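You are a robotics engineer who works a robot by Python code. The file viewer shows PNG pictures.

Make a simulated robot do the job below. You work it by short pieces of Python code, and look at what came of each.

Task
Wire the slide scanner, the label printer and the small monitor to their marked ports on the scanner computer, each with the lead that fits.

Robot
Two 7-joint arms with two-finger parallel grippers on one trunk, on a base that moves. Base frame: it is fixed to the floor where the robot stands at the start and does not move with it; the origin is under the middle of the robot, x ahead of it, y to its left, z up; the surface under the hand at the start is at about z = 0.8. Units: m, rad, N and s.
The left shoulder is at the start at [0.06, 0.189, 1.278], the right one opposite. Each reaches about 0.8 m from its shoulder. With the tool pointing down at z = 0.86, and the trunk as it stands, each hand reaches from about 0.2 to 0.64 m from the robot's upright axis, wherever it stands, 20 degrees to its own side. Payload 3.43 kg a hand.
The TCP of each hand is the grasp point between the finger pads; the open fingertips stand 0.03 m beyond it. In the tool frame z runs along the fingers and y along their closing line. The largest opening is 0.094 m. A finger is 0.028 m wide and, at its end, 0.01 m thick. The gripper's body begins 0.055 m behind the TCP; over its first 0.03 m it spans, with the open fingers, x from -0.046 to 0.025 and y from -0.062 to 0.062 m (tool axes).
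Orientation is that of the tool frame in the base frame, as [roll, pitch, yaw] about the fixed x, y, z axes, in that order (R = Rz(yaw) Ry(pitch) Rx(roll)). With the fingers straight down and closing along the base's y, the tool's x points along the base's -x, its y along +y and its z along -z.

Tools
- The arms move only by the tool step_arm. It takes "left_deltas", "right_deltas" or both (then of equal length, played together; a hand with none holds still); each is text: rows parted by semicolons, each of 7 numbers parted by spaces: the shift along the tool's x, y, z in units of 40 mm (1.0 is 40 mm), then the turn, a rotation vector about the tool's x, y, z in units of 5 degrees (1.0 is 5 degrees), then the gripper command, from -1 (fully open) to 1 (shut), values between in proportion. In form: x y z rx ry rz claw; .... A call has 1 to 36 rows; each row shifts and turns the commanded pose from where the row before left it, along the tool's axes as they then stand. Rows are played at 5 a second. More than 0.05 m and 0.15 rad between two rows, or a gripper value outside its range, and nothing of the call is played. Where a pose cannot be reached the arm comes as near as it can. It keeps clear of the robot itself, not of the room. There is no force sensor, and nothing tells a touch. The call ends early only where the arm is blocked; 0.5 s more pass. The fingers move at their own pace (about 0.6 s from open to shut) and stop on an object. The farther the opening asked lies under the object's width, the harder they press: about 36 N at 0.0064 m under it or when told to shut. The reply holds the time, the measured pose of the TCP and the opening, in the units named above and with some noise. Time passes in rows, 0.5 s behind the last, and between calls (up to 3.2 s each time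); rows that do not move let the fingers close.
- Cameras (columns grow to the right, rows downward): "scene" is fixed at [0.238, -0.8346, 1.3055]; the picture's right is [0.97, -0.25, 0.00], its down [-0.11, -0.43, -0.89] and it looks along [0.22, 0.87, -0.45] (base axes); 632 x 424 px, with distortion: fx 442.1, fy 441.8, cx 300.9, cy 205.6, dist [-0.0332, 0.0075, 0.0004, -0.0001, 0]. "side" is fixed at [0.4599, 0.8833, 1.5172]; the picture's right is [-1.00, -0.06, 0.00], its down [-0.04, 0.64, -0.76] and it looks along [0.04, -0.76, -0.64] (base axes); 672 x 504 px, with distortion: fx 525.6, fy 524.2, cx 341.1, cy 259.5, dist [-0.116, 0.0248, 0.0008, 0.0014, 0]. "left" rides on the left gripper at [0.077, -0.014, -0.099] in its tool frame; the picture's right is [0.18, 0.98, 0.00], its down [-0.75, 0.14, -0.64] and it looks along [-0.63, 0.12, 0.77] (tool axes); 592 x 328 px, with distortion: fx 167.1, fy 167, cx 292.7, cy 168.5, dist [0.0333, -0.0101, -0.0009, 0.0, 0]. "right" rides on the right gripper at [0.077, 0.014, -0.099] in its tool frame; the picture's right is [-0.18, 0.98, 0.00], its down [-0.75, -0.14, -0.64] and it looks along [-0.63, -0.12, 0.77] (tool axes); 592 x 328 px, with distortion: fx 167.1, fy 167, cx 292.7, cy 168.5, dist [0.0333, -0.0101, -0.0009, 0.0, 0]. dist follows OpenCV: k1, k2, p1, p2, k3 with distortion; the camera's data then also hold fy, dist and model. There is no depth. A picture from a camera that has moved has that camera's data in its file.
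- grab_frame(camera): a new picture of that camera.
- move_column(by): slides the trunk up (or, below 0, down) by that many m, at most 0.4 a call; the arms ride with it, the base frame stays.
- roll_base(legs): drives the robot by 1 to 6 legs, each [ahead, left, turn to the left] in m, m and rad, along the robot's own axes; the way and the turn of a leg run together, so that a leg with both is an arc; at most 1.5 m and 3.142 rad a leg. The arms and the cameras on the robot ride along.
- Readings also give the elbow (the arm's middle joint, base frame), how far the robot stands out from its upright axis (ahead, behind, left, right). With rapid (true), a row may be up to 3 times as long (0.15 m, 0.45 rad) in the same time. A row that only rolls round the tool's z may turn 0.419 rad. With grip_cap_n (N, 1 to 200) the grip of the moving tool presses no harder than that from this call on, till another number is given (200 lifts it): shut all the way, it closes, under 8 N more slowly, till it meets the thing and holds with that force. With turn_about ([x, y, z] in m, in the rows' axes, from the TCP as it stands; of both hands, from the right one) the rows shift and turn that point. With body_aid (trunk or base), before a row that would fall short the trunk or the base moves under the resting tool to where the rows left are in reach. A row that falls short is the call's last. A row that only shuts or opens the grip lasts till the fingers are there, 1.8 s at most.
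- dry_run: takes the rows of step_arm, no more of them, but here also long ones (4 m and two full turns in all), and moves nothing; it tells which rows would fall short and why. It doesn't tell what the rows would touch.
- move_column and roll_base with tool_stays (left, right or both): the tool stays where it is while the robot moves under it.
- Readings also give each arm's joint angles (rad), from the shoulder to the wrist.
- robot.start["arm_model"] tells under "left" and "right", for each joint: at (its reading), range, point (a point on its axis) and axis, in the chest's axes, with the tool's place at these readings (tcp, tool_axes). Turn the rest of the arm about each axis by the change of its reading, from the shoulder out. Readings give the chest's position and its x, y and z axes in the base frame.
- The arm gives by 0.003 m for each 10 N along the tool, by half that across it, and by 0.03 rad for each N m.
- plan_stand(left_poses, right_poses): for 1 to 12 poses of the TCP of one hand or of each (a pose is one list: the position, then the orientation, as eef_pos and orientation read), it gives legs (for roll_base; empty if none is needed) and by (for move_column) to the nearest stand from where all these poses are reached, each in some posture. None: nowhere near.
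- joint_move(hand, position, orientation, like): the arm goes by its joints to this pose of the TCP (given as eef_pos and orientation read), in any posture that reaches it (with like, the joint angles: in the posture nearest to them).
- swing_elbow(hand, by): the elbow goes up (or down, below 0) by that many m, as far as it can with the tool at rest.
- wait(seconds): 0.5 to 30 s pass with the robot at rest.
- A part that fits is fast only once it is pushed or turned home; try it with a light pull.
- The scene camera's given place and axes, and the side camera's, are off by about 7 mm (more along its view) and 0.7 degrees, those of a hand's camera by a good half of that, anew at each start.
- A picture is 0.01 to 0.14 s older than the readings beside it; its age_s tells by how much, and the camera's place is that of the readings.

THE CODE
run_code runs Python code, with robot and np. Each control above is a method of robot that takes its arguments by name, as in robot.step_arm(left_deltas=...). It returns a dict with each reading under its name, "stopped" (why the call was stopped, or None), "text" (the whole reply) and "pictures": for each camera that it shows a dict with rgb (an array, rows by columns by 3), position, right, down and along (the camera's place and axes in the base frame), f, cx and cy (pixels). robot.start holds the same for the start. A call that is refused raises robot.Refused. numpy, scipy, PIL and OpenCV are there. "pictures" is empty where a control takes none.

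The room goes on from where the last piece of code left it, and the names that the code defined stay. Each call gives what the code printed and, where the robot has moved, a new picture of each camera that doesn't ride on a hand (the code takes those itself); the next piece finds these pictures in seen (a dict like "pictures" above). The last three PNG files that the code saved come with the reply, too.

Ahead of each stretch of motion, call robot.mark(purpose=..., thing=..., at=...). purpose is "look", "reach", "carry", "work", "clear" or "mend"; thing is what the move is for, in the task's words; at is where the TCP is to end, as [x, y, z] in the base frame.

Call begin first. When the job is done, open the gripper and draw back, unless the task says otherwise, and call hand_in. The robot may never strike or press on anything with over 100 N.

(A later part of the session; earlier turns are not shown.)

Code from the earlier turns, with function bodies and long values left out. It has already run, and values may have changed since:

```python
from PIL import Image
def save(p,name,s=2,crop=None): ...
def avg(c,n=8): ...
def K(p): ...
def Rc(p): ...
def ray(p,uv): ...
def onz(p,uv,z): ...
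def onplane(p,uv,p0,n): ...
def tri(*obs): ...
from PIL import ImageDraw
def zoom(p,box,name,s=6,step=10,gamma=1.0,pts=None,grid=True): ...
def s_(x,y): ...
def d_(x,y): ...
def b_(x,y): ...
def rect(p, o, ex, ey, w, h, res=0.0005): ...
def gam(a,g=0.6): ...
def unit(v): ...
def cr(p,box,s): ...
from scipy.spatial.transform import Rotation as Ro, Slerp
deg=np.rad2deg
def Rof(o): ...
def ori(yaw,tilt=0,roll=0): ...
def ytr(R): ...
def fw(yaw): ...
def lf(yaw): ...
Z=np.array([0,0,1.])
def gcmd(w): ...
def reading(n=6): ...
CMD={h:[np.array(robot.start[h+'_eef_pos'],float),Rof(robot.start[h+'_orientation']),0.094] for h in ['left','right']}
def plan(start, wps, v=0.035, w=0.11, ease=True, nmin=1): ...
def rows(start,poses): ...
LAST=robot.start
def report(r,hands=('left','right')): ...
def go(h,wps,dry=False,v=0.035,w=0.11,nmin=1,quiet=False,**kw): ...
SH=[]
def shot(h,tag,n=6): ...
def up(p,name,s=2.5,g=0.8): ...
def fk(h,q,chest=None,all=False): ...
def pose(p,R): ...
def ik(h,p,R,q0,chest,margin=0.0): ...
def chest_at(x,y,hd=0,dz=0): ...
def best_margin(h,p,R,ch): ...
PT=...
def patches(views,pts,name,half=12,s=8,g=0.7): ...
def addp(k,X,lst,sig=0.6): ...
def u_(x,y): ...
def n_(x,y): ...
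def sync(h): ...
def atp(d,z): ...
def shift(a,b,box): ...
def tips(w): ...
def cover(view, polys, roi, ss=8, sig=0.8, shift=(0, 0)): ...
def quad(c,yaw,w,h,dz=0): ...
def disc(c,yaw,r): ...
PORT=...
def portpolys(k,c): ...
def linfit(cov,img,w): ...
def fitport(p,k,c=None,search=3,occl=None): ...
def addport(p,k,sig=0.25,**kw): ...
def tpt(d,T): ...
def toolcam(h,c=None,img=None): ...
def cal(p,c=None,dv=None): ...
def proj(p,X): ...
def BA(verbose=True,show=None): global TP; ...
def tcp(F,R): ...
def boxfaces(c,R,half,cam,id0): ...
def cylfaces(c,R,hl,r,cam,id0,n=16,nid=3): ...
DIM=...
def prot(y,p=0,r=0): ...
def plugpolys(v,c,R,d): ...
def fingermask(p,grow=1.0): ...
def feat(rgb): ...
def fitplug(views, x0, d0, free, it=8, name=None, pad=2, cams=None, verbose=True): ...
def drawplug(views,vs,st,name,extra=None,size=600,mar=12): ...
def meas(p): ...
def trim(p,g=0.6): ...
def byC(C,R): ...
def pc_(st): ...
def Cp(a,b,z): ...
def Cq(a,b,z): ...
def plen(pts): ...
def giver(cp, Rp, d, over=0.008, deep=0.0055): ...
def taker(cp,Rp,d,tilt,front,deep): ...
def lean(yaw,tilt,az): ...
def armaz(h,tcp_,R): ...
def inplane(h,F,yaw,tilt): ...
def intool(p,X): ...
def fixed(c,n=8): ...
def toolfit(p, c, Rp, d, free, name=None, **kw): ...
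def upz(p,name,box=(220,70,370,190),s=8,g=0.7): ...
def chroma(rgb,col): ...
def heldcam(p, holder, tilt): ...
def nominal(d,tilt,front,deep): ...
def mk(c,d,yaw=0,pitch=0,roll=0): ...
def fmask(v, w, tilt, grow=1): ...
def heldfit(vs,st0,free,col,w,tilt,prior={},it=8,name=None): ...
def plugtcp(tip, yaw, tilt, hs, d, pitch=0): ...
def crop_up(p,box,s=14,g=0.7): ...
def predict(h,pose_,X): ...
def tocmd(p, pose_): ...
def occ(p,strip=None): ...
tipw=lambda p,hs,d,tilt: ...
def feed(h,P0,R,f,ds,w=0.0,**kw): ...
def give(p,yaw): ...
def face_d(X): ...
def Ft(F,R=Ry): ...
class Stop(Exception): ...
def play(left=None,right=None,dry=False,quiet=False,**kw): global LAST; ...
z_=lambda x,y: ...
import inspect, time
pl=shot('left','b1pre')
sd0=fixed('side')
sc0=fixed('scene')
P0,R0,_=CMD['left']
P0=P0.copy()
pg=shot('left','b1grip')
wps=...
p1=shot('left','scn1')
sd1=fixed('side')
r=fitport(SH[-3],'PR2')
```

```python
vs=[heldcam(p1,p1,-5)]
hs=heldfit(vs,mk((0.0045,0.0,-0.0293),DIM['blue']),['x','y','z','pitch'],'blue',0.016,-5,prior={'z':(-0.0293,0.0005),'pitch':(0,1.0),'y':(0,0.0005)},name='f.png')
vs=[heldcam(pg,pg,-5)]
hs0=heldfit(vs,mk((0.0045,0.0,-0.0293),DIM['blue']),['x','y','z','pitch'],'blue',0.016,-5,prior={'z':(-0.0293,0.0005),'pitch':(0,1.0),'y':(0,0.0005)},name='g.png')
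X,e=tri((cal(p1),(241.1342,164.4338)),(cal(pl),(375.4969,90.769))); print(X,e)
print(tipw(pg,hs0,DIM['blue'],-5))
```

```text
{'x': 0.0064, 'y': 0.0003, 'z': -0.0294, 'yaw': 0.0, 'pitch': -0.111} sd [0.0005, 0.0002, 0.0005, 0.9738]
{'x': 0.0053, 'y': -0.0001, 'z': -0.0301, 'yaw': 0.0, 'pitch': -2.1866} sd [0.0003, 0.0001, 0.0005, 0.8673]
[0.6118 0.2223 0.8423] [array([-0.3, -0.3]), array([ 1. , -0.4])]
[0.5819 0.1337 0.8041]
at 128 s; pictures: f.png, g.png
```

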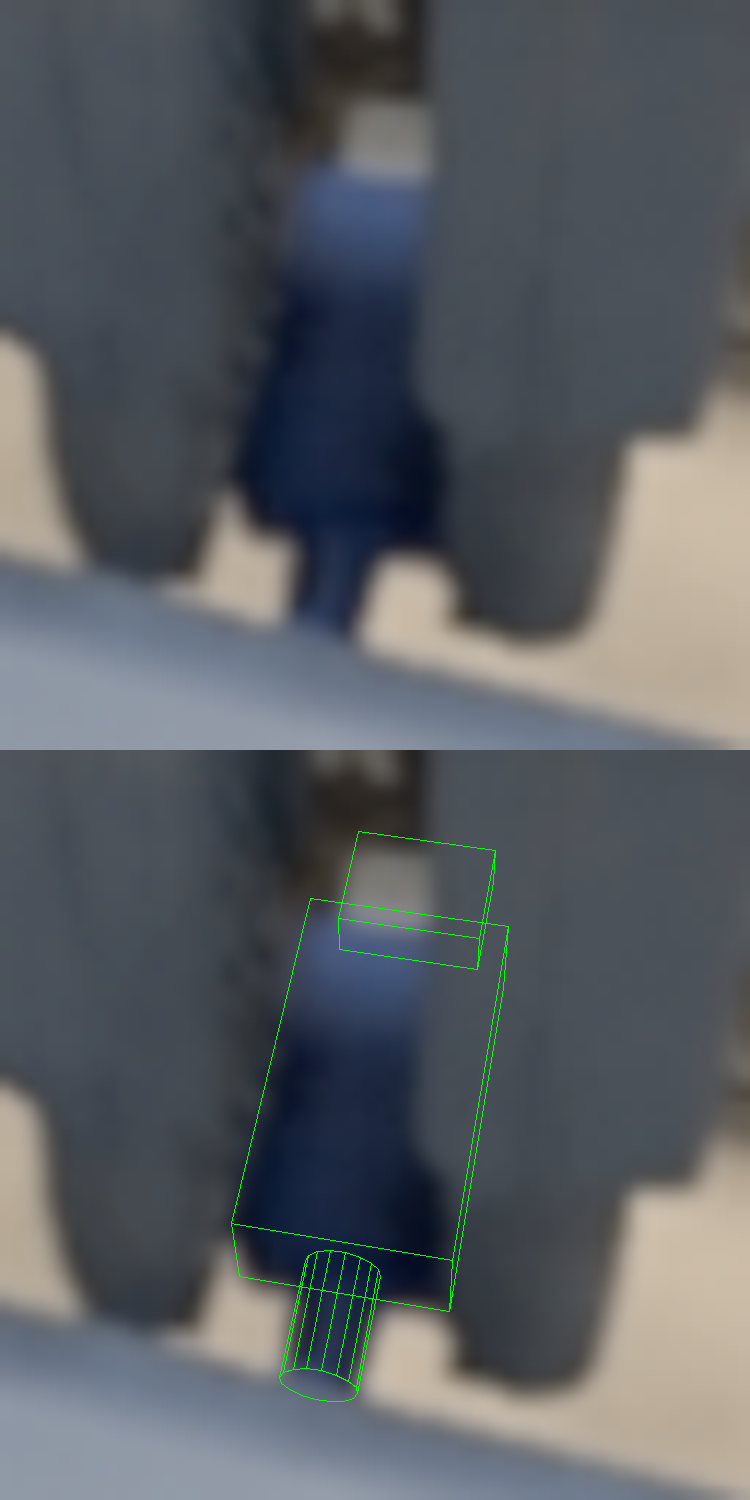

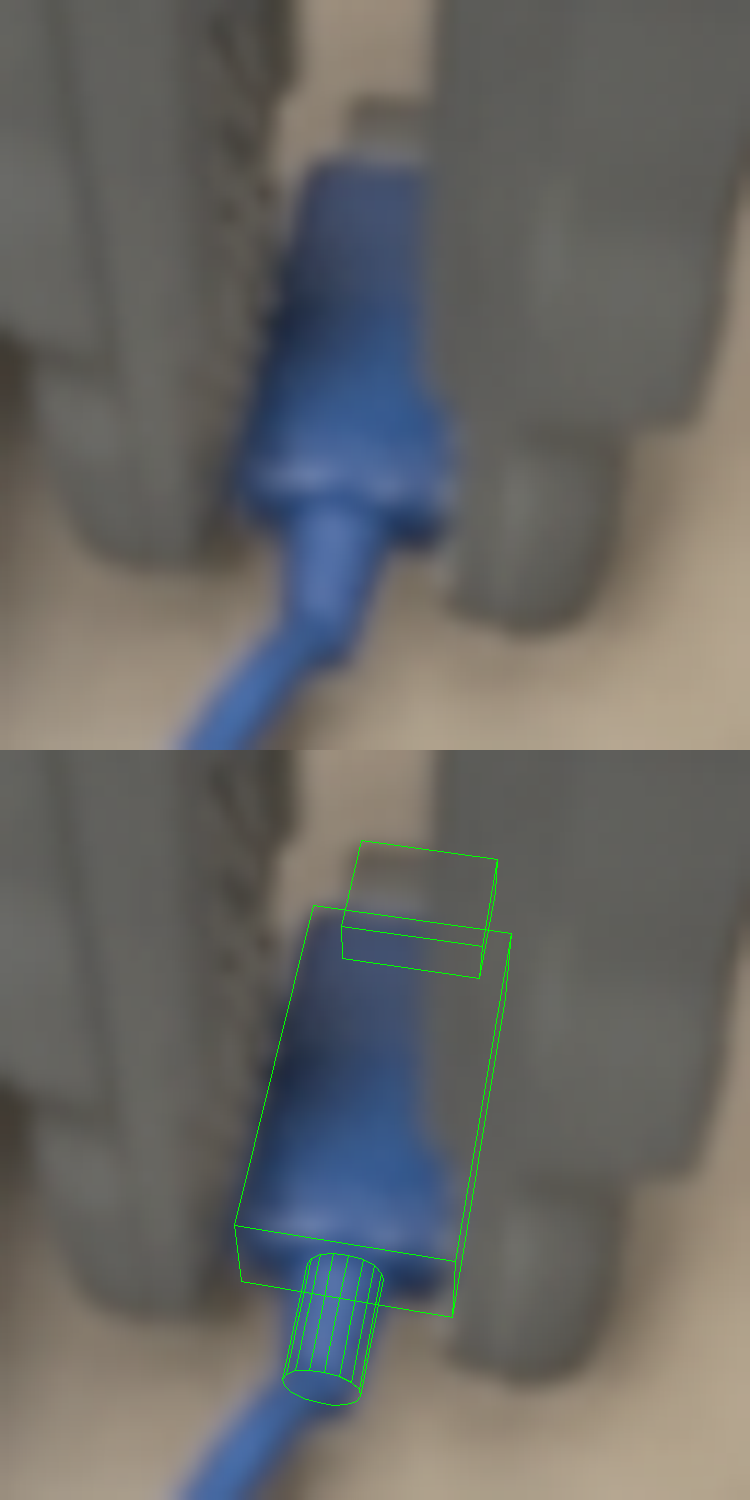

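```python
hs=mk((0.0047,0.0001,-0.0294),DIM['blue'])
for k in ['SC2','PR2','MO2']: PORT[k]['yaw']=-2.9
PT['MO2']=np.array([0.6093,0.1377,0.8404])
for q in SH[-5:]:
    addport(q,'PR2')
addport(p1,'MO2')
for q in SH[-5:]:
    if q is not p1:
        r=fitport(q,'PR2'); print(q['tag'],onz(cal(q),r[0],0.8404))
t0=time.time(); BA(show=['PR2','MO2','PRINTER','MONITOR','DATA','VIDEO','LINK']); print(time.time()-t0)
```

```text
left b1hov3 PR2 [369.08  76.26] [-0.59  2.24] 0.1
left b1pre PR2 [375.5   90.82] [-0.08  0.09] 0.099
left b1pre PR2 [375.5   90.82] [-0.09  0.09] 0.099
left b1grip PR2 [375.35  91.65] [0.26 2.43] 0.113
left scn1 PR2 [241.14 164.46] [0.3  0.83] 0.072
left scn1 MO2 [158.3  155.36] [-0.03 -0.01] 0.037
b1hov3 [0.6126 0.2206 0.8404]
b1pre [0.6124 0.2219 0.8404]
b1pre [0.6124 0.2219 0.8404]
b1grip [0.6132 0.2208 0.8404]
scene [6.3 3.8 6.7] [ 0.55  0.   -0.39] sd [3.1 3.1 2.8] [0.17 0.18 0.22]
side [-1.1 -2.6 -2.2] [ 0.37 -0.25  0.08] sd [2.6 2.4 2.7] [0.13 0.14 0.15]
left [ 0.4 -0.3  2.3] [-0.02  0.13  0.06] sd [0.2 0.5 0.6] [0.1  0.08 0.07]
right [-1.7 -0.9 -1.8] [ 0.54  0.12 -0.12] sd [0.2 0.6 0.7] [0.14 0.07 0.08]
TP [ 0.0253  0.0212  0.0386 -0.0652  0.0133  0.0012  0.0302]
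DATA [0.7076 0.4937 0.8401] [1. 1. 1.]
MO2 [0.6086 0.1374 0.8402] [23.6 26.3 35.4]
MONITOR [0.5897 0.1416 0.8406] [0.7 0.5 0.9]
PR2 [0.6135 0.2218 0.8391] [1.5 0.5 2.7]
PRINTER [0.5995 0.2256 0.8404] [0.7 0.5 1. ]
VIDEO [ 0.6067 -0.0625  0.8405] [0.7 0.5 0.8]
right [[-0.3, 0.7], [0.2, -0.1], [0.1, -0.2], [-0.3, -0.2], [0.4, 0.1], [0.1, 0.6], [0.1, 0.2], [0.1, 0.0]]
left [[-0.2, 0.3], [0.1, 0.2], [0.3, -0.2], [-0.3, -0.1], [0.2, -0.4], [0.1, 0.4], [-0.4, -0.1], [0.3, -0.6]]
2.1646459102630615
at 128 s; pictures: none, as the robot has not moved
```

```python
YC=-2.9
PT['PR2']=np.array([0.6132,0.2219,0.8404]); PT['SC2']=PT['PR2']+0.085*lf(YC); print(PT['SC2'])
Pd,Rd=plugtcp(PT['SC2']-0.014*fw(YC),YC,-5,hs,DIM['blue']); print(Pd,ytr(Rd))
Pc=Pd-np.array([0.0003,0.0013,0.0009]); Rc_=ori(YC+0.25,-4.95,-0.1)
robot.mark(purpose='carry',thing='blue USB plug to the SCANNER port',at=[float(x) for x in Pd])
go('left',[(Pc+[-0.003,-0.008,0.006],Rc_,0.0),(Pc,Rc_,0.0)],v=0.018)
p2=shot('left','scn2'); up(p2,'a.png'); print(give(p2,YC))
t=tipw(p2,hs,DIM['blue'],-5); print('tip rel',((t-PT['SC2'])@np.array([fw(YC),lf(YC),Z]).T*1000).round(1))
for k in ['PR2','MO2']:
    r=fitport(p2,k); print(k,r,onz(cal(p2),r[0],0.8404))
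def overlay(p,k,hs_,tilt,name,c=None,box=(262,135,332,205),s=14):
    v=heldcam(p,p,tilt); vw=cal(p); im=Image.fromarray(gam(p['rgb'],0.6)).crop(box).resize(((box[2]-box[0])*s,(box[3]-box[1])*s),Image.BICUBIC); im0=im.copy(); d=ImageDraw.Draw(im)
    def dr(uv,col): q=(uv-box[:2]+.5)*s; d.line([tuple(a) for a in np.vstack([q,q[:1]])],fill=col)
    for i,P3 in portpolys(k,PT[k] if c is None else c): dr(proj(vw,P3),(255,0,255))
    for i,P3 in plugpolys(v,pc_(hs_),prot(hs_['yaw'],hs_['pitch'],hs_['roll']),hs_): dr(proj(v,P3),(0,255,0))
    Image.fromarray(np.hstack([np.array(im0)[::-1,::-1],np.array(im)[::-1,::-1]])).save(name)
overlay(p2,'SC2',hs,-5,'b.png')
```

```text
[0.6175 0.3068 0.8404]
[0.5753 0.3088 0.8698] [-2.9 -5.  -0. ]
left t 129.8 pos [0.5774 0.3083 0.8702] ytr [-2.7 -5.   0.1] err mm [2.4 0.8 1.3] rot [ 0.25  0.02 -0.03] grip 0.0159 stopped None
(array([1.8, 1.3, 0.8]), array([ 0.25,  0.04, -0.03]))
tip rel [-12.4   0.2  -0.1]
PR2 (array([196.6905, 168.8409]), array([ 1.1559, -0.3089]), np.float64(0.10444241569281963)) [0.6127 0.223  0.8404]
MO2 (array([ 94.2467, 155.3711]), array([2.3769, 0.522 ]), np.float64(0.05278194183995839)) [0.6088 0.1393 0.8404]
at 130 s; pictures: scene, side, a.png, b.png
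```

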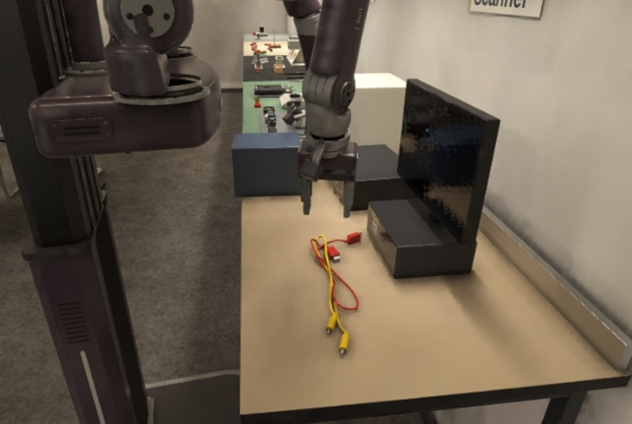

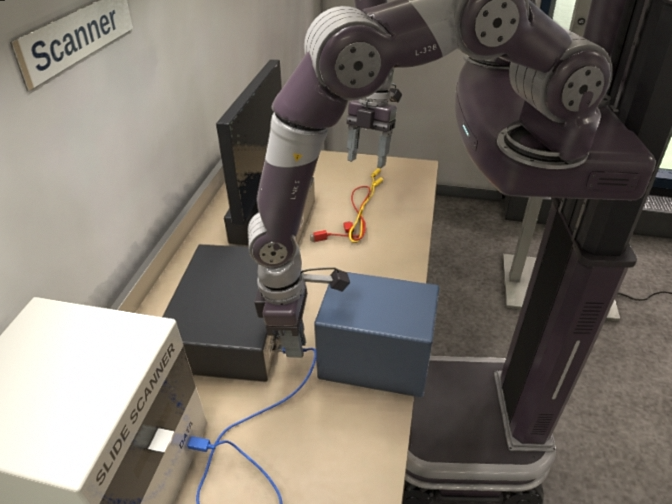

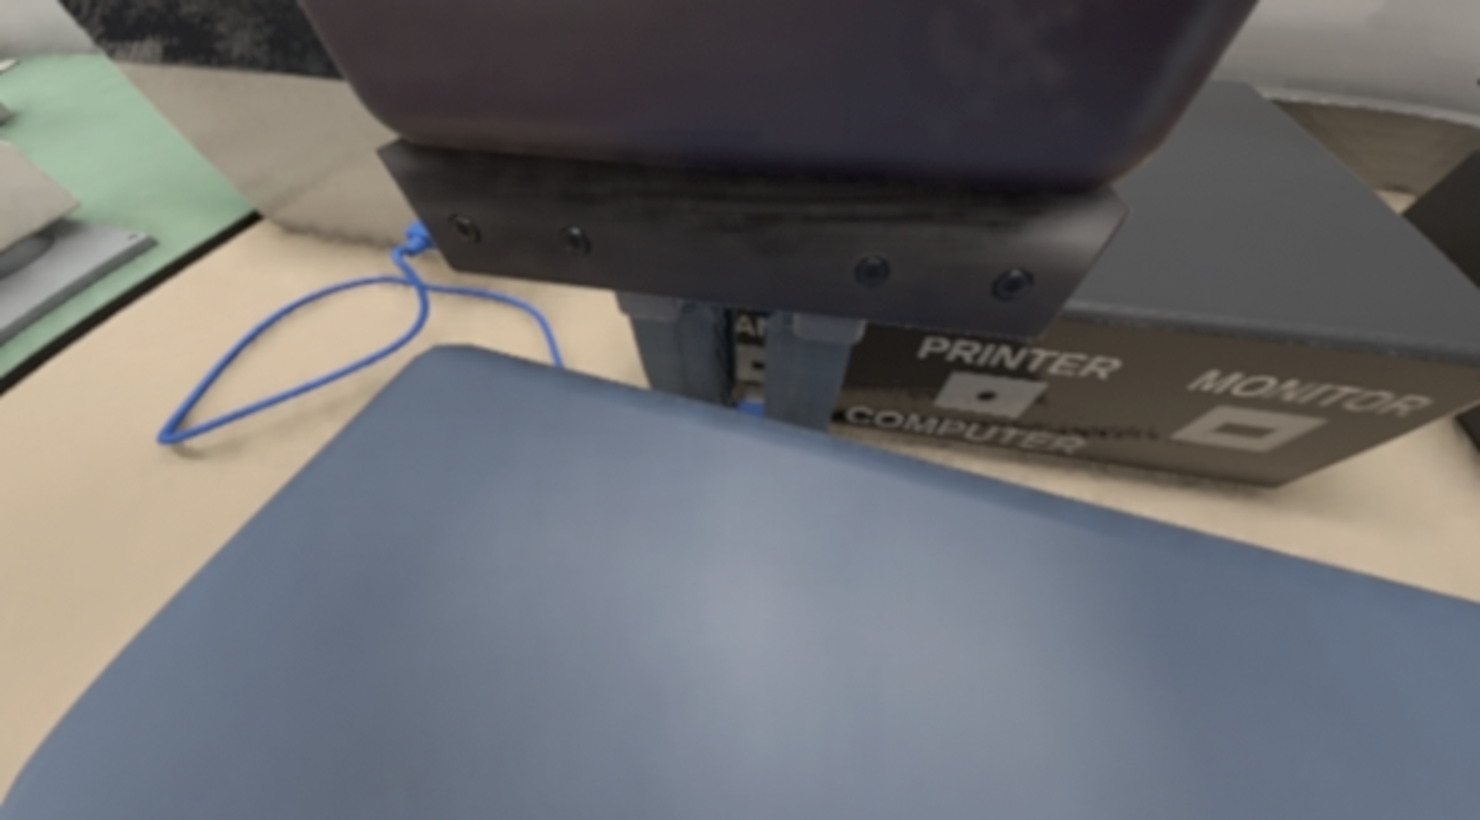

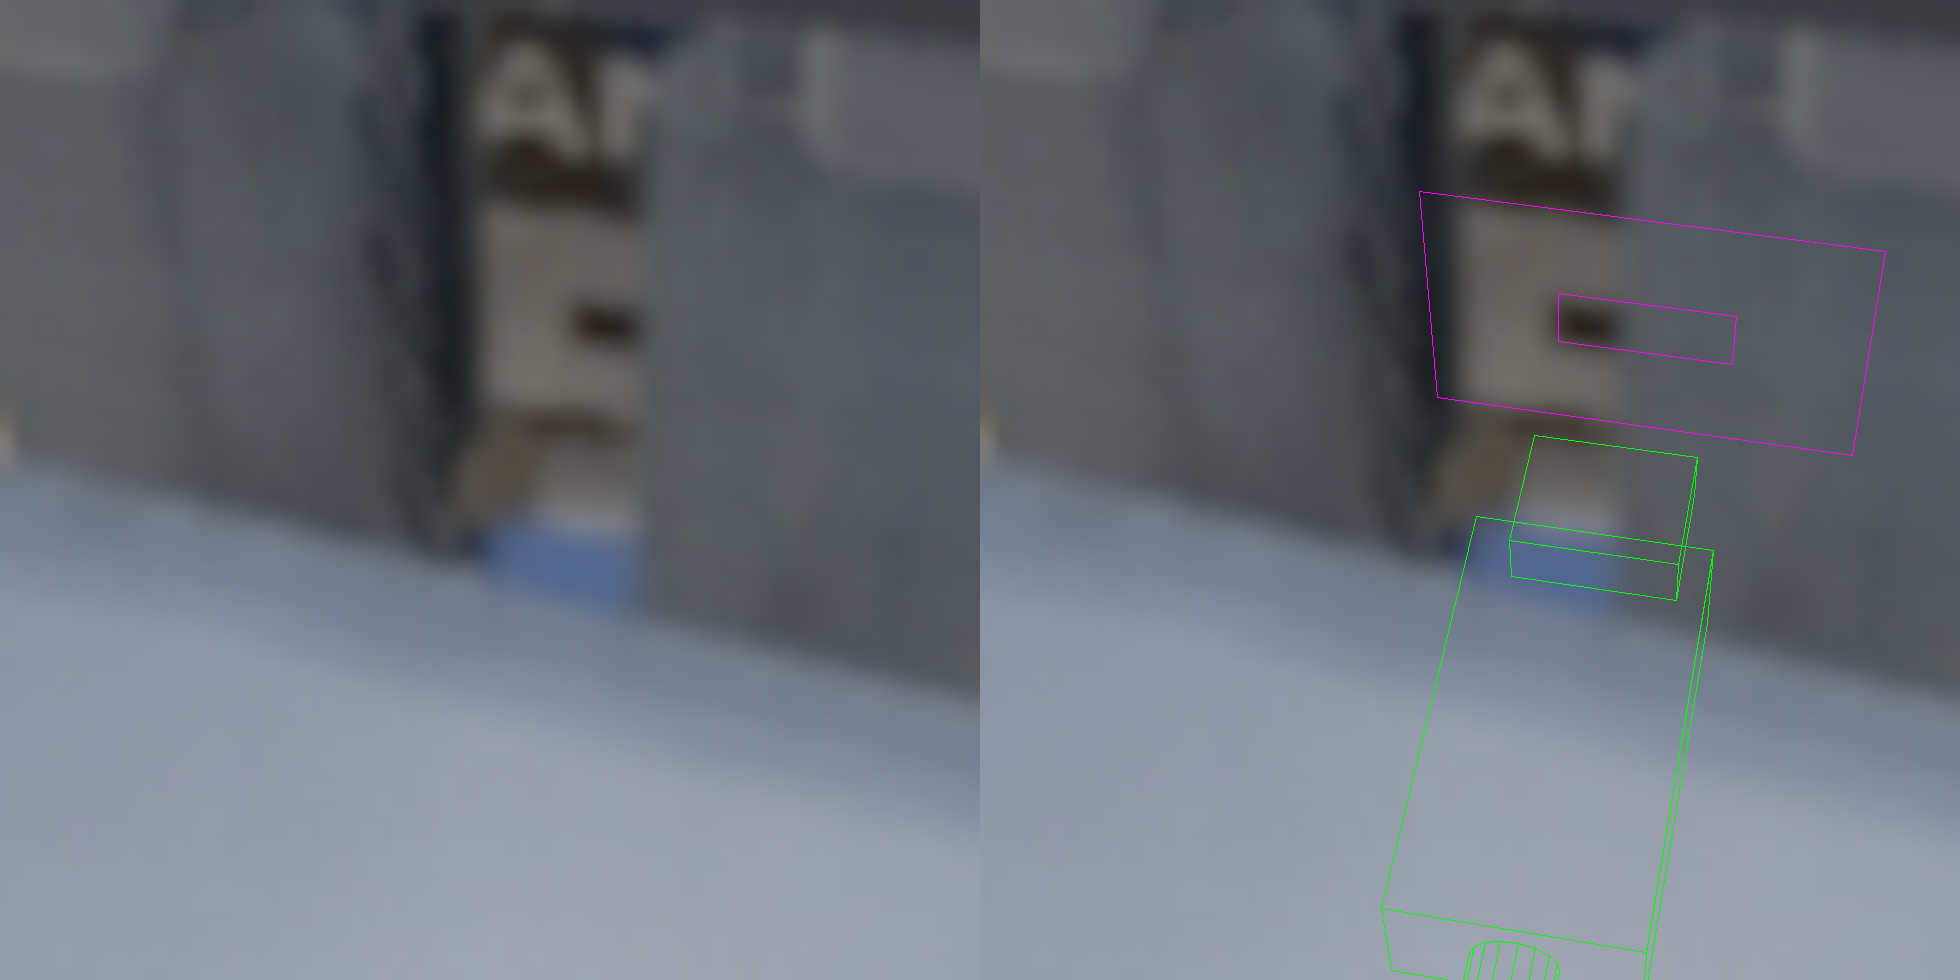

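```python
sd2=fixed('side')
P0=CMD['left'][0]+0.0005*lf(YC); RI=CMD['left'][1]; f=fw(YC)
robot.mark(purpose='work',thing='blue USB plug into the SCANNER port',at=[float(x) for x in Pd+0.023*f])
feed('left',P0,RI,f,[0.003,0.007,0.010,0.012,0.014,0.016,0.018])
p3=shot('left','scn3'); print(give(p3,YC))
t=tipw(p3,hs,DIM['blue'],-5); print('tip rel',((t-PT['SC2'])@np.array([fw(YC),lf(YC),Z]).T*1000).round(1))
for k in ['PR2','MO2']:
    r=fitport(p3,k); print(k,r,onz(cal(p3),r[0],0.8404))
sd3=fixed('side'); print('computer',shift(sd2,sd3,(170,335,255,385)))
overlay(p3,'SC2',hs,-5,'b.png')
```

```text
(array([-2. ,  0.4,  1.9]), array([0.19, 0.32, 0.03]))
tip rel [ 1.6 -0.3  0.8]
PR2 (array([194.4143, 156.7563]), array([-0.4302,  0.3598]), np.float64(0.038688991862534494)) [0.6136 0.2214 0.8404]
MO2 (array([ 85.7816, 140.9765]), array([-0.5702,  0.7744]), np.float64(0.035352320541129356)) [0.6093 0.1367 0.8404]
computer (array([-0.0215,  0.0137]), 0.9942175333974594)
at 131 s; pictures: scene, side, b.png
```

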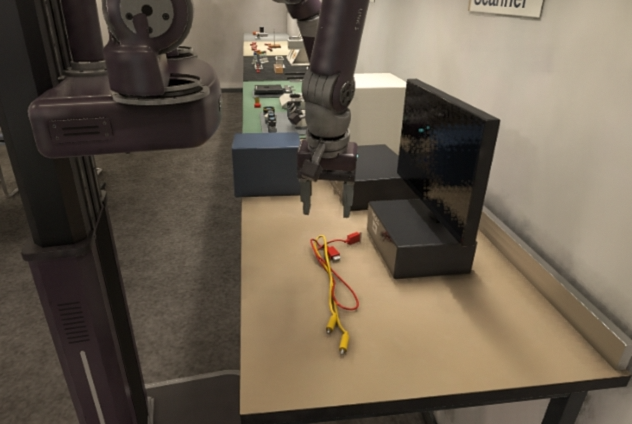

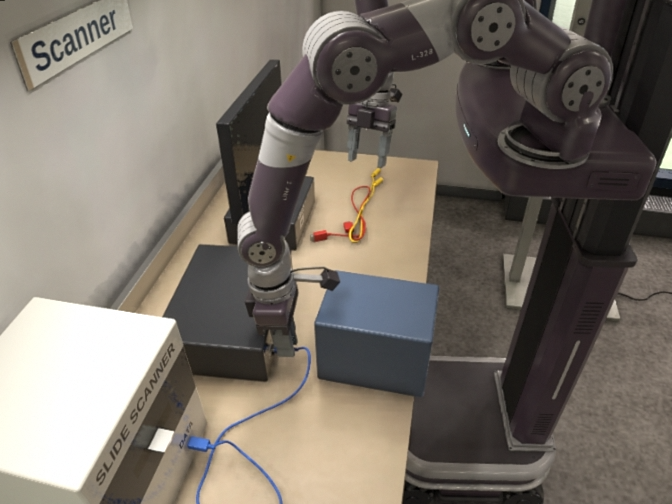

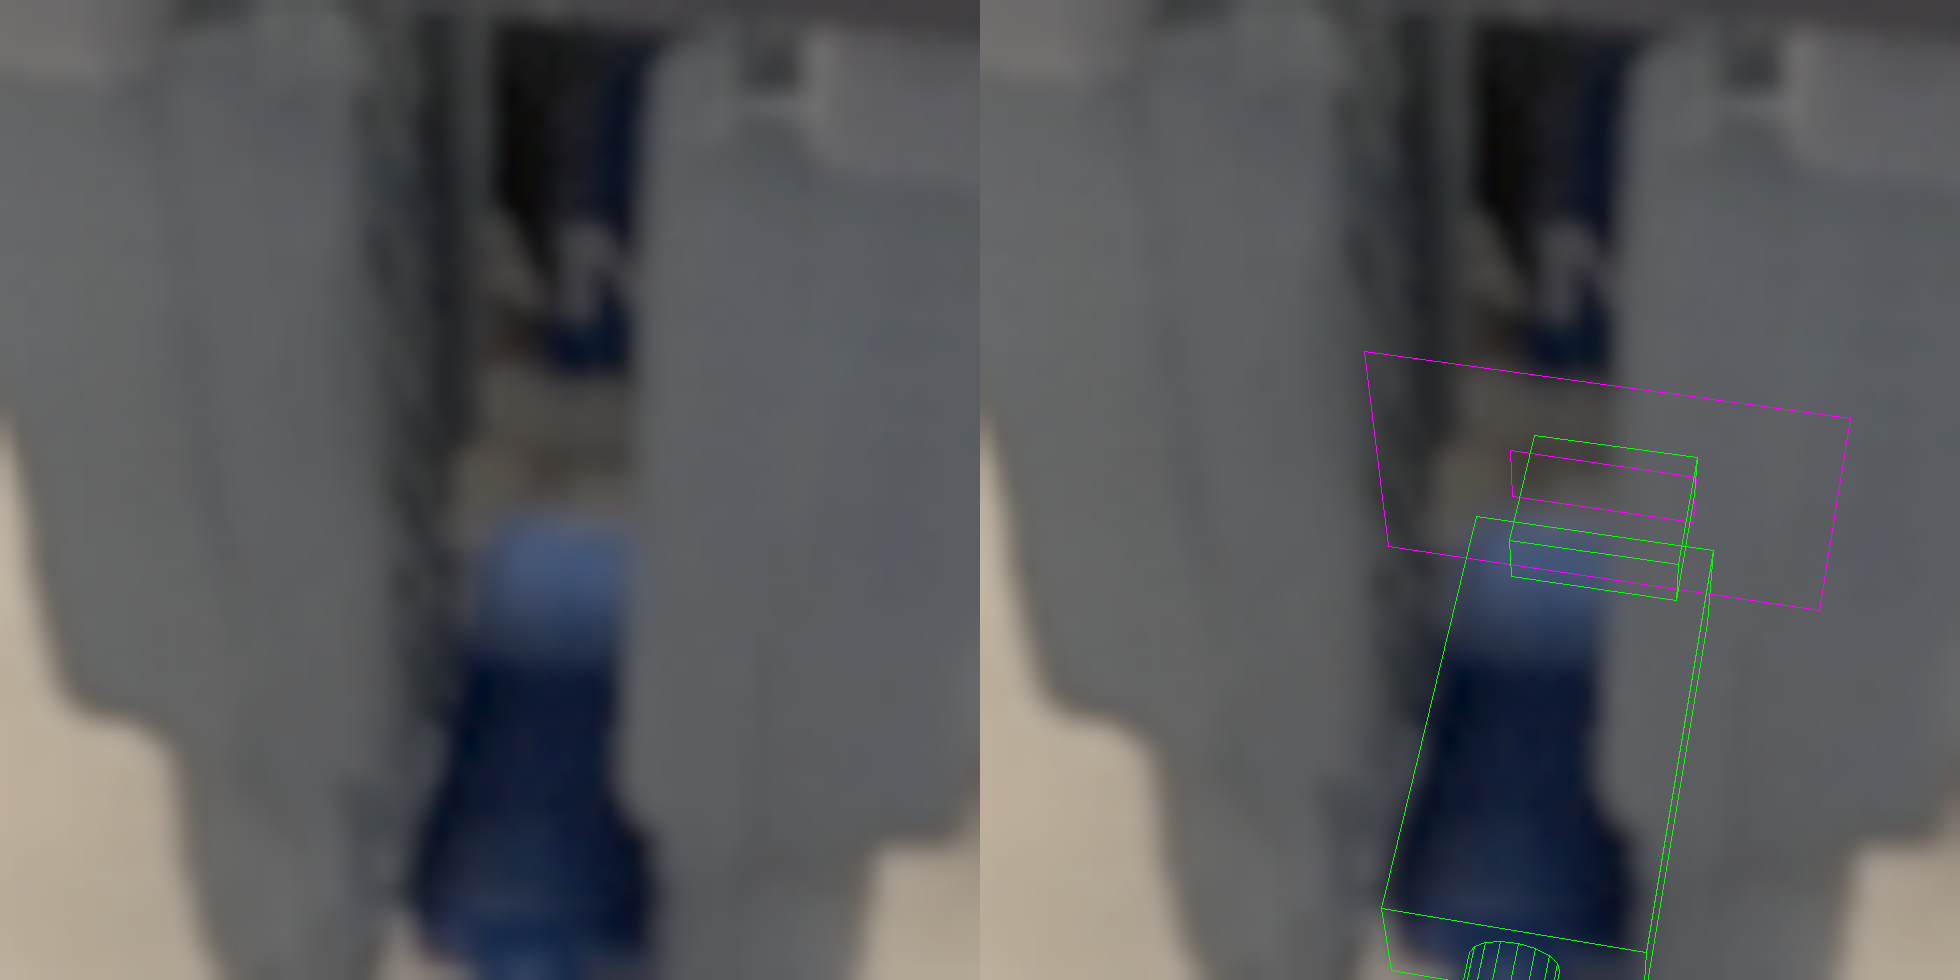

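```python
def give2(p,yaw): return ((meas(p)-p['cmd'][0])@np.array([fw(yaw),lf(yaw),Z]).T*1000).round(1), deg(Ro.from_matrix(p['R']@p['cmd'][1].T).as_rotvec()@np.array([fw(yaw),lf(yaw),Z]).T).round(2)
D=[p for p in SH if p['tag'].startswith('data')]
for p in D: print(p['tag'],'cmd',((p['cmd'][0]-D[2]['cmd'][0])@fw(-7.6)*1000).round(1),'meas',((meas(p)-meas(D[2]))@fw(-7.6)*1000).round(1),give2(p,-7.6))
for p in (p1,p2,p3): print(p['tag'],give2(p,YC))
ims=[np.array(Image.fromarray(gam(p['rgb'],0.6)).crop((277,150,312,195)).resize((35*10,45*10),Image.BICUBIC))[::-1,::-1] for p in D[1:6]+[p2,p3]]
Image.fromarray(np.hstack(ims)).save('b.png')
zoom(sd3,(250,320,310,375),'z.png',s=16,gamma=0.6,grid=False)
```

```text
data1 cmd -20.3 meas -21.2 (array([ 0.3, -1.2, -0.4]), array([-0.19,  0.03, -0.23]))
data2 cmd -18.3 meas -20.0 (array([-0.5, -0.2, -1.3]), array([0.18, 0.09, 0.4 ]))
data3 cmd 0.0 meas 0.0 (array([ 1.2, -0.6,  1.5]), array([ 0.01, -0.21,  0.02]))
data4 cmd 15.0 meas 12.2 (array([-1.6, -0.9,  1.3]), array([-0.15,  0.08, -0.1 ]))
data5 cmd 19.0 meas 15.3 (array([-2.5, -1.1,  0.9]), array([-0.15,  0.14, -0.22]))
data6 cmd 24.0 meas 19.3 (array([-3.5, -1.1,  0.9]), array([-0.15,  0.37,  0.18]))
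data7 cmd 26.5 meas 20.0 (array([-5.3, -0.9,  1. ]), array([-0.26,  0.48,  0.02]))
data8 cmd 19.0 meas 19.4 (array([ 1.7, -1.3,  1. ]), array([-0.15, -0.03, -0.1 ]))
scn1 (array([0.3, 2.1, 0.2]), array([ 0.2 ,  0.1 , -0.41]))
scn2 (array([1.8, 1.3, 0.8]), array([ 0.25,  0.04, -0.03]))
scn3 (array([-2. ,  0.4,  1.9]), array([0.19, 0.32, 0.03]))
at 131 s; pictures: z.png
```

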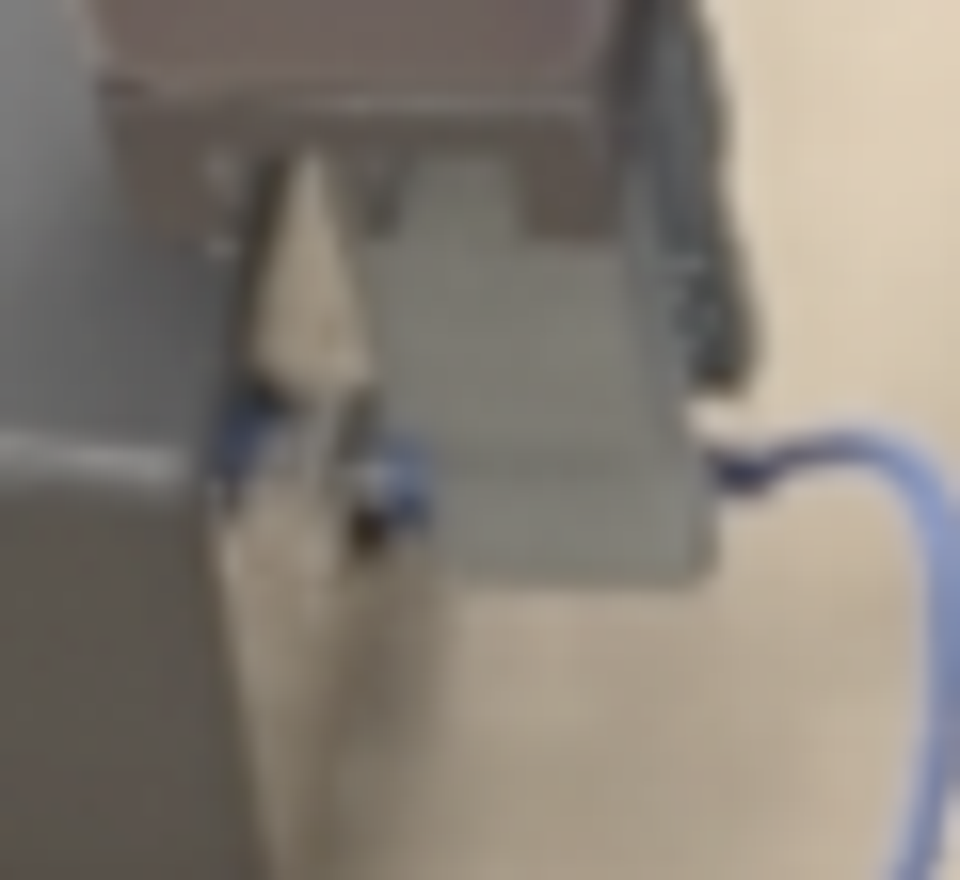

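```python
feed('left',P0,RI,f,[0.0195,0.021,0.022])
def chk(tag,k='SC2',tilt=-5,d='blue',refs=('PR2','MO2'),h='left'):
    p=shot(h,tag); print(give(p,YC))
    t=tipw(p,hs,DIM[d],tilt); print('tip rel',((t-PT[k])@np.array([fw(YC),lf(YC),Z]).T*1000).round(1))
    for q in refs:
        r=fitport(p,q)
        if r is not None: print(q,r[0].round(2),round(r[2],2),onz(cal(p),r[0],0.8404))
    s=fixed('side'); print('computer',shift(sd2,s,(170,335,255,385)))
    return p,s
p4,sd4=chk('scn4')
overlay(p4,'SC2',hs,-5,'b.png'); zoom(sd4,(250,320,310,375),'z.png',s=16,gamma=0.6,grid=False)
```

```text
(array([-1.3,  0.2,  0.7]), array([0.36, 0.44, 0.13]))
tip rel [ 6.2 -0.3 -0.4]
PR2 [193.69 153.78] 0.04 [0.6145 0.2218 0.8404]
MO2 [ 82.94 136.92] 0.04 [0.6099 0.1379 0.8404]
computer (array([ 0.0191, -0.0621]), 0.9888776743724912)
at 132 s; pictures: scene, side, b.png, z.png
```

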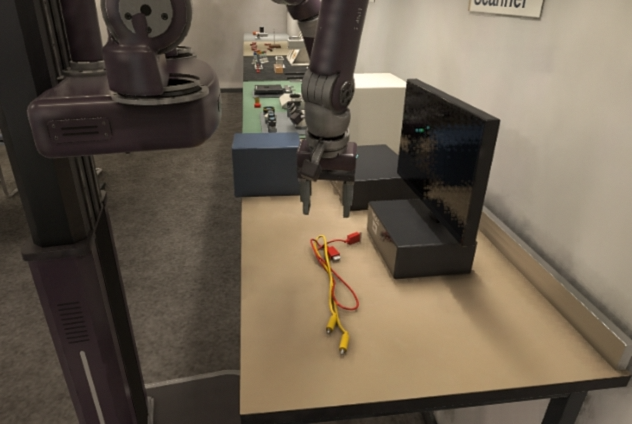

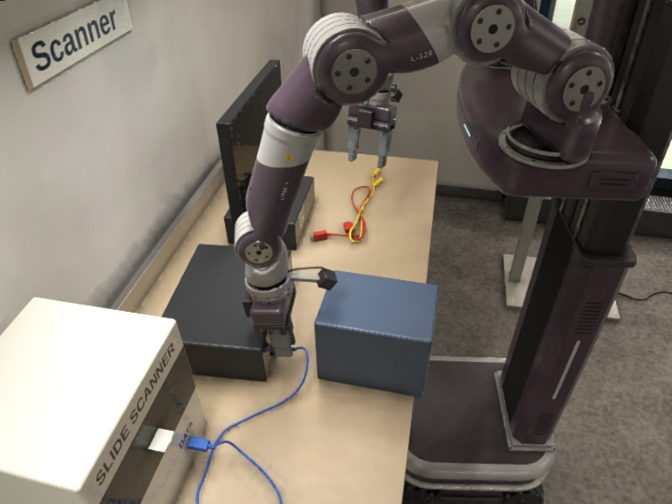

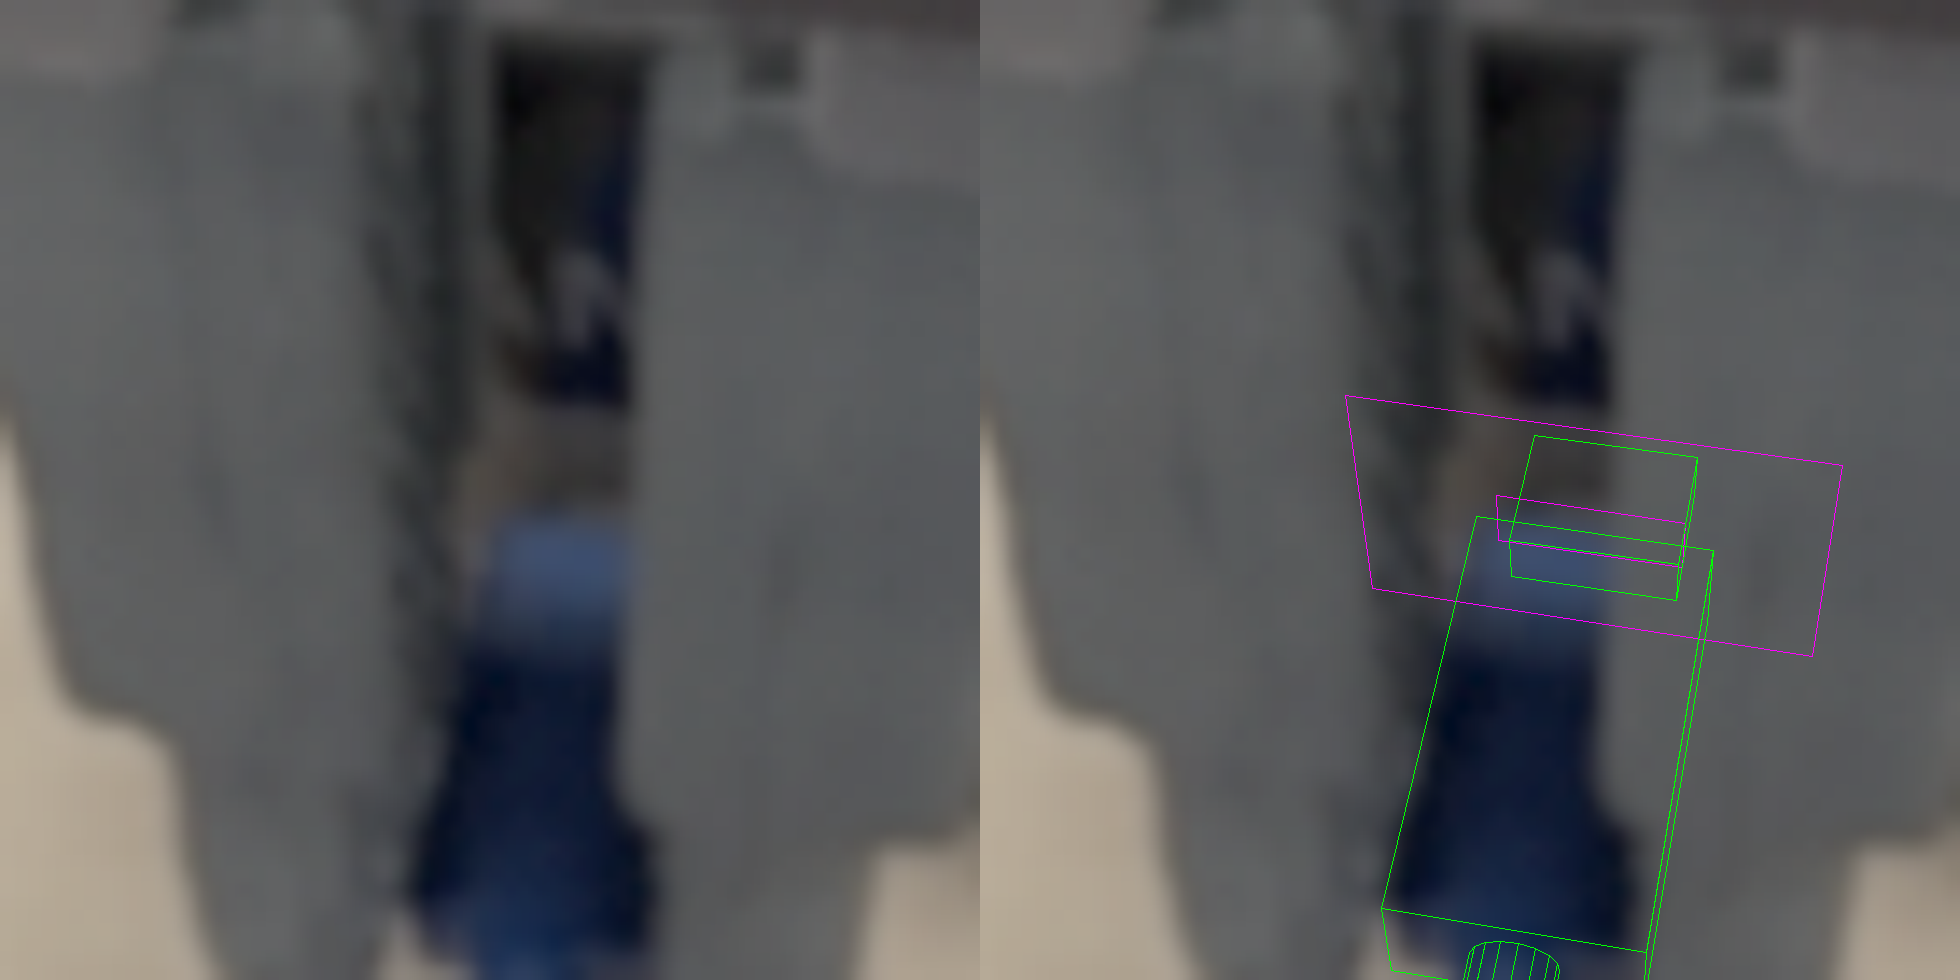

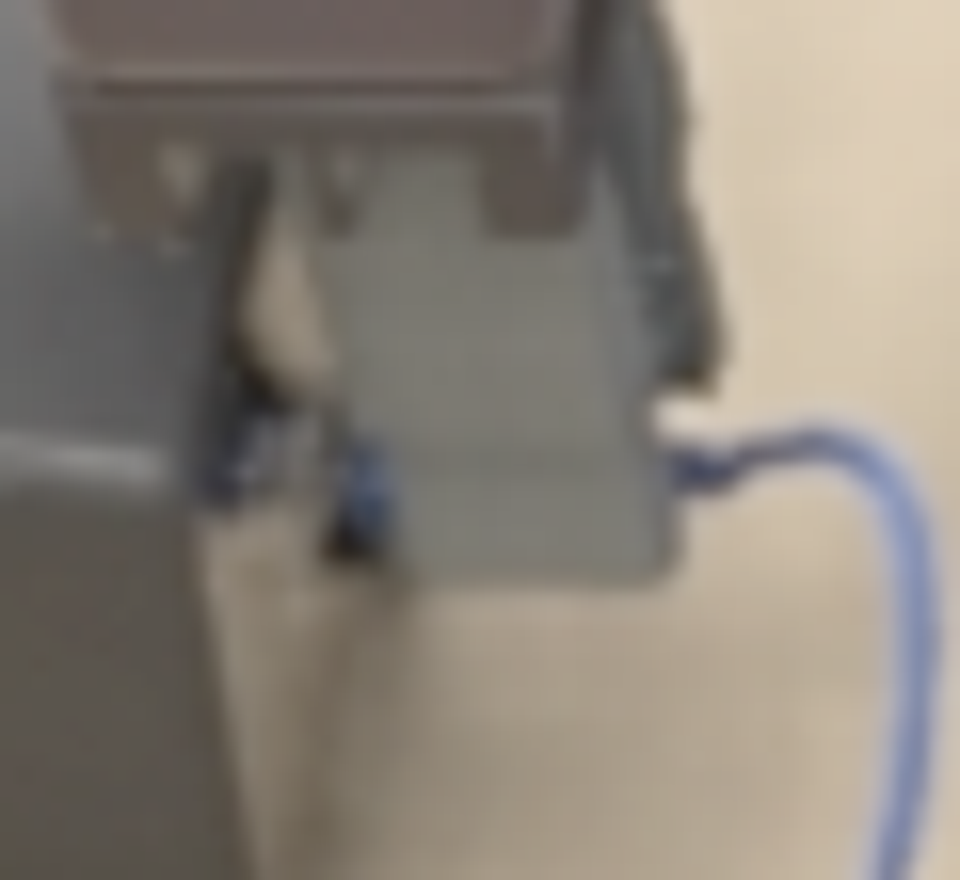

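```python
def edgeu(p,u0,u1,v0,v1):
    a=p['rgb'][v0:v1,u0:u1].astype(float).sum(2); g=np.abs(np.diff(a,axis=1))**2; return (g*(np.arange(u0,u1-1)+.5)).sum()/g.sum()
for s in (sd0,sd1,sd2,sd3,sd4):
    print(s['tag'],shift(sd2,s,(256,366,274,386))[0].round(2),shift(sd2,s,(190,238,215,262))[0].round(2),shift(sd2,s,(160,290,190,322))[0].round(2))
Image.fromarray(np.hstack([np.array(Image.fromarray(gam(s['rgb'],0.6)).crop((245,330,285,390)).resize((480,720),Image.BICUBIC)) for s in (sd2,sd3,sd4)])).save('z.png')
```

```text
fixed124 [ 0.52 -0.01] [0.01 0.  ] [ 0. -0.]
fixed128 [ 0.01 -0.03] [ 0.01 -0.01] [ 0. -0.]
fixed129 [0. 0.] [0. 0.] [0. 0.]
fixed131 [ 0.47 -0.32] [ 0.01 -0.01] [-0. -0.]
fixed132 [-0.52 -0.36] [-0.05 -0.25] [-0.52 -0.2 ]
at 132 s; pictures: z.png
```

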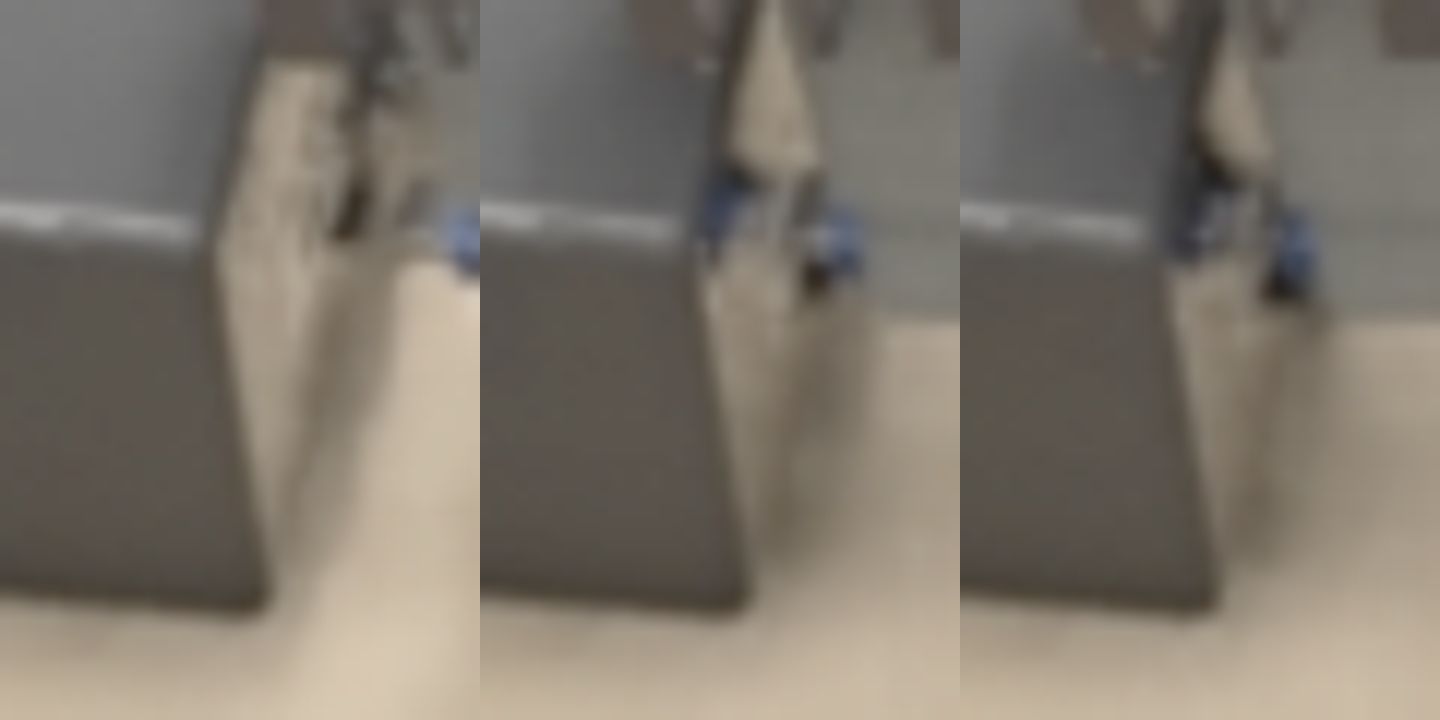

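```python
Rs=ori(45,15); Cs=np.array([0.69,0.16,0.885]); Ps=byC(Cs,Rs); print(Ps)
wps=[((0.55,0.02,0.975),ori(58,13),0.05),((0.65,0.125,0.955),ori(48,15),0.04),(Ps+[0,0,0.012],Rs,0.04)]
go('right',wps,dry=True)
q=np.array(LAST['right_joint angles']); ch=(np.array(LAST['chest position']),np.array(LAST['chest axes']).T)
L=fk('left',np.array(LAST['left_joint angles']),all=True); print(np.round(L,3))
for w in plan(CMD['right'],wps)[::3]+[[Ps,Rs,0]]:
    q,e=ik('right',w[0],w[1],q,ch); A=fk('right',q,all=True)
    seg=lambda P:np.vstack([np.linspace(P[i],P[i+1],12) for i in range(2,len(P)-1)])
    dmin=np.linalg.norm(seg(A)[:,None]-seg(L)[None],axis=2).min()
    print(w[0].round(3),q.round(2),round(e,4),'elbow',A[3].round(3),'wrist',A[5].round(3),'dmin',dmin.round(3))
v=cal(sd4); print('screen top left', tri((cal(sd4),(220,123)),(cal(sc0),(407.5,80))))
```

```text
[0.6939 0.1639 0.9175]
right hand would fall short: row 11, 12, 13, 14 (row 11: joint 5 at its end (1 is at the shoulder); short by 0.017 m and 0.017 rad; another posture of the arm reaches the last pose; with body_aid the robot looks for a place from which the rows are in reach)
[[0.207 0.19  1.178]
 [0.207 0.19  1.278]
 [0.34  0.228 1.356]
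 [0.491 0.272 1.316]
 [0.551 0.289 1.247]
 [0.612 0.306 1.074]
 [0.606 0.306 1.005]
 [0.593 0.307 0.87 ]]
[ 0.468 -0.148  0.971] [-0.    0.62  0.51  2.16 -0.7  -0.31 -0.48] 0.0 elbow [ 0.458 -0.187  1.444] wrist [ 0.451 -0.187  1.171] dmin 0.42
[ 0.503 -0.061  0.974] [-0.31  0.73  0.32  2.12 -0.71 -0.24 -0.06] 0.0 elbow [ 0.455 -0.108  1.446] wrist [ 0.482 -0.1    1.175] dmin 0.354
[0.553 0.024 0.975] [-0.49  1.01 -0.1   2.05 -1.45 -0.11  0.95] 0.0002 elbow [ 0.454 -0.055  1.434] wrist [ 0.528 -0.015  1.175] dmin 0.287
[0.621 0.098 0.963] [-0.57  1.22 -0.2   1.66 -2.81 -0.24  2.51] 0.0001 elbow [ 0.461 -0.024  1.388] wrist [0.589 0.059 1.162] dmin 0.209
[0.686 0.157 0.935] [-0.58  1.49 -0.22  1.11 -2.86 -0.48  2.69] 0.0789 elbow [ 0.475 -0.012  1.304] wrist [0.651 0.103 1.13 ] dmin 0.173
[0.694 0.164 0.918] [-0.58  1.58 -0.21  0.98 -2.86 -0.52  2.7 ] 0.0928 elbow [ 0.476 -0.012  1.276] wrist [0.658 0.107 1.112] dmin 0.173
screen top left (array([0.7167, 0.0605, 1.1287]), [array([1.7, 2. ]), array([ 1.5, -1.6])])
at 132 s; pictures: scene, side
```

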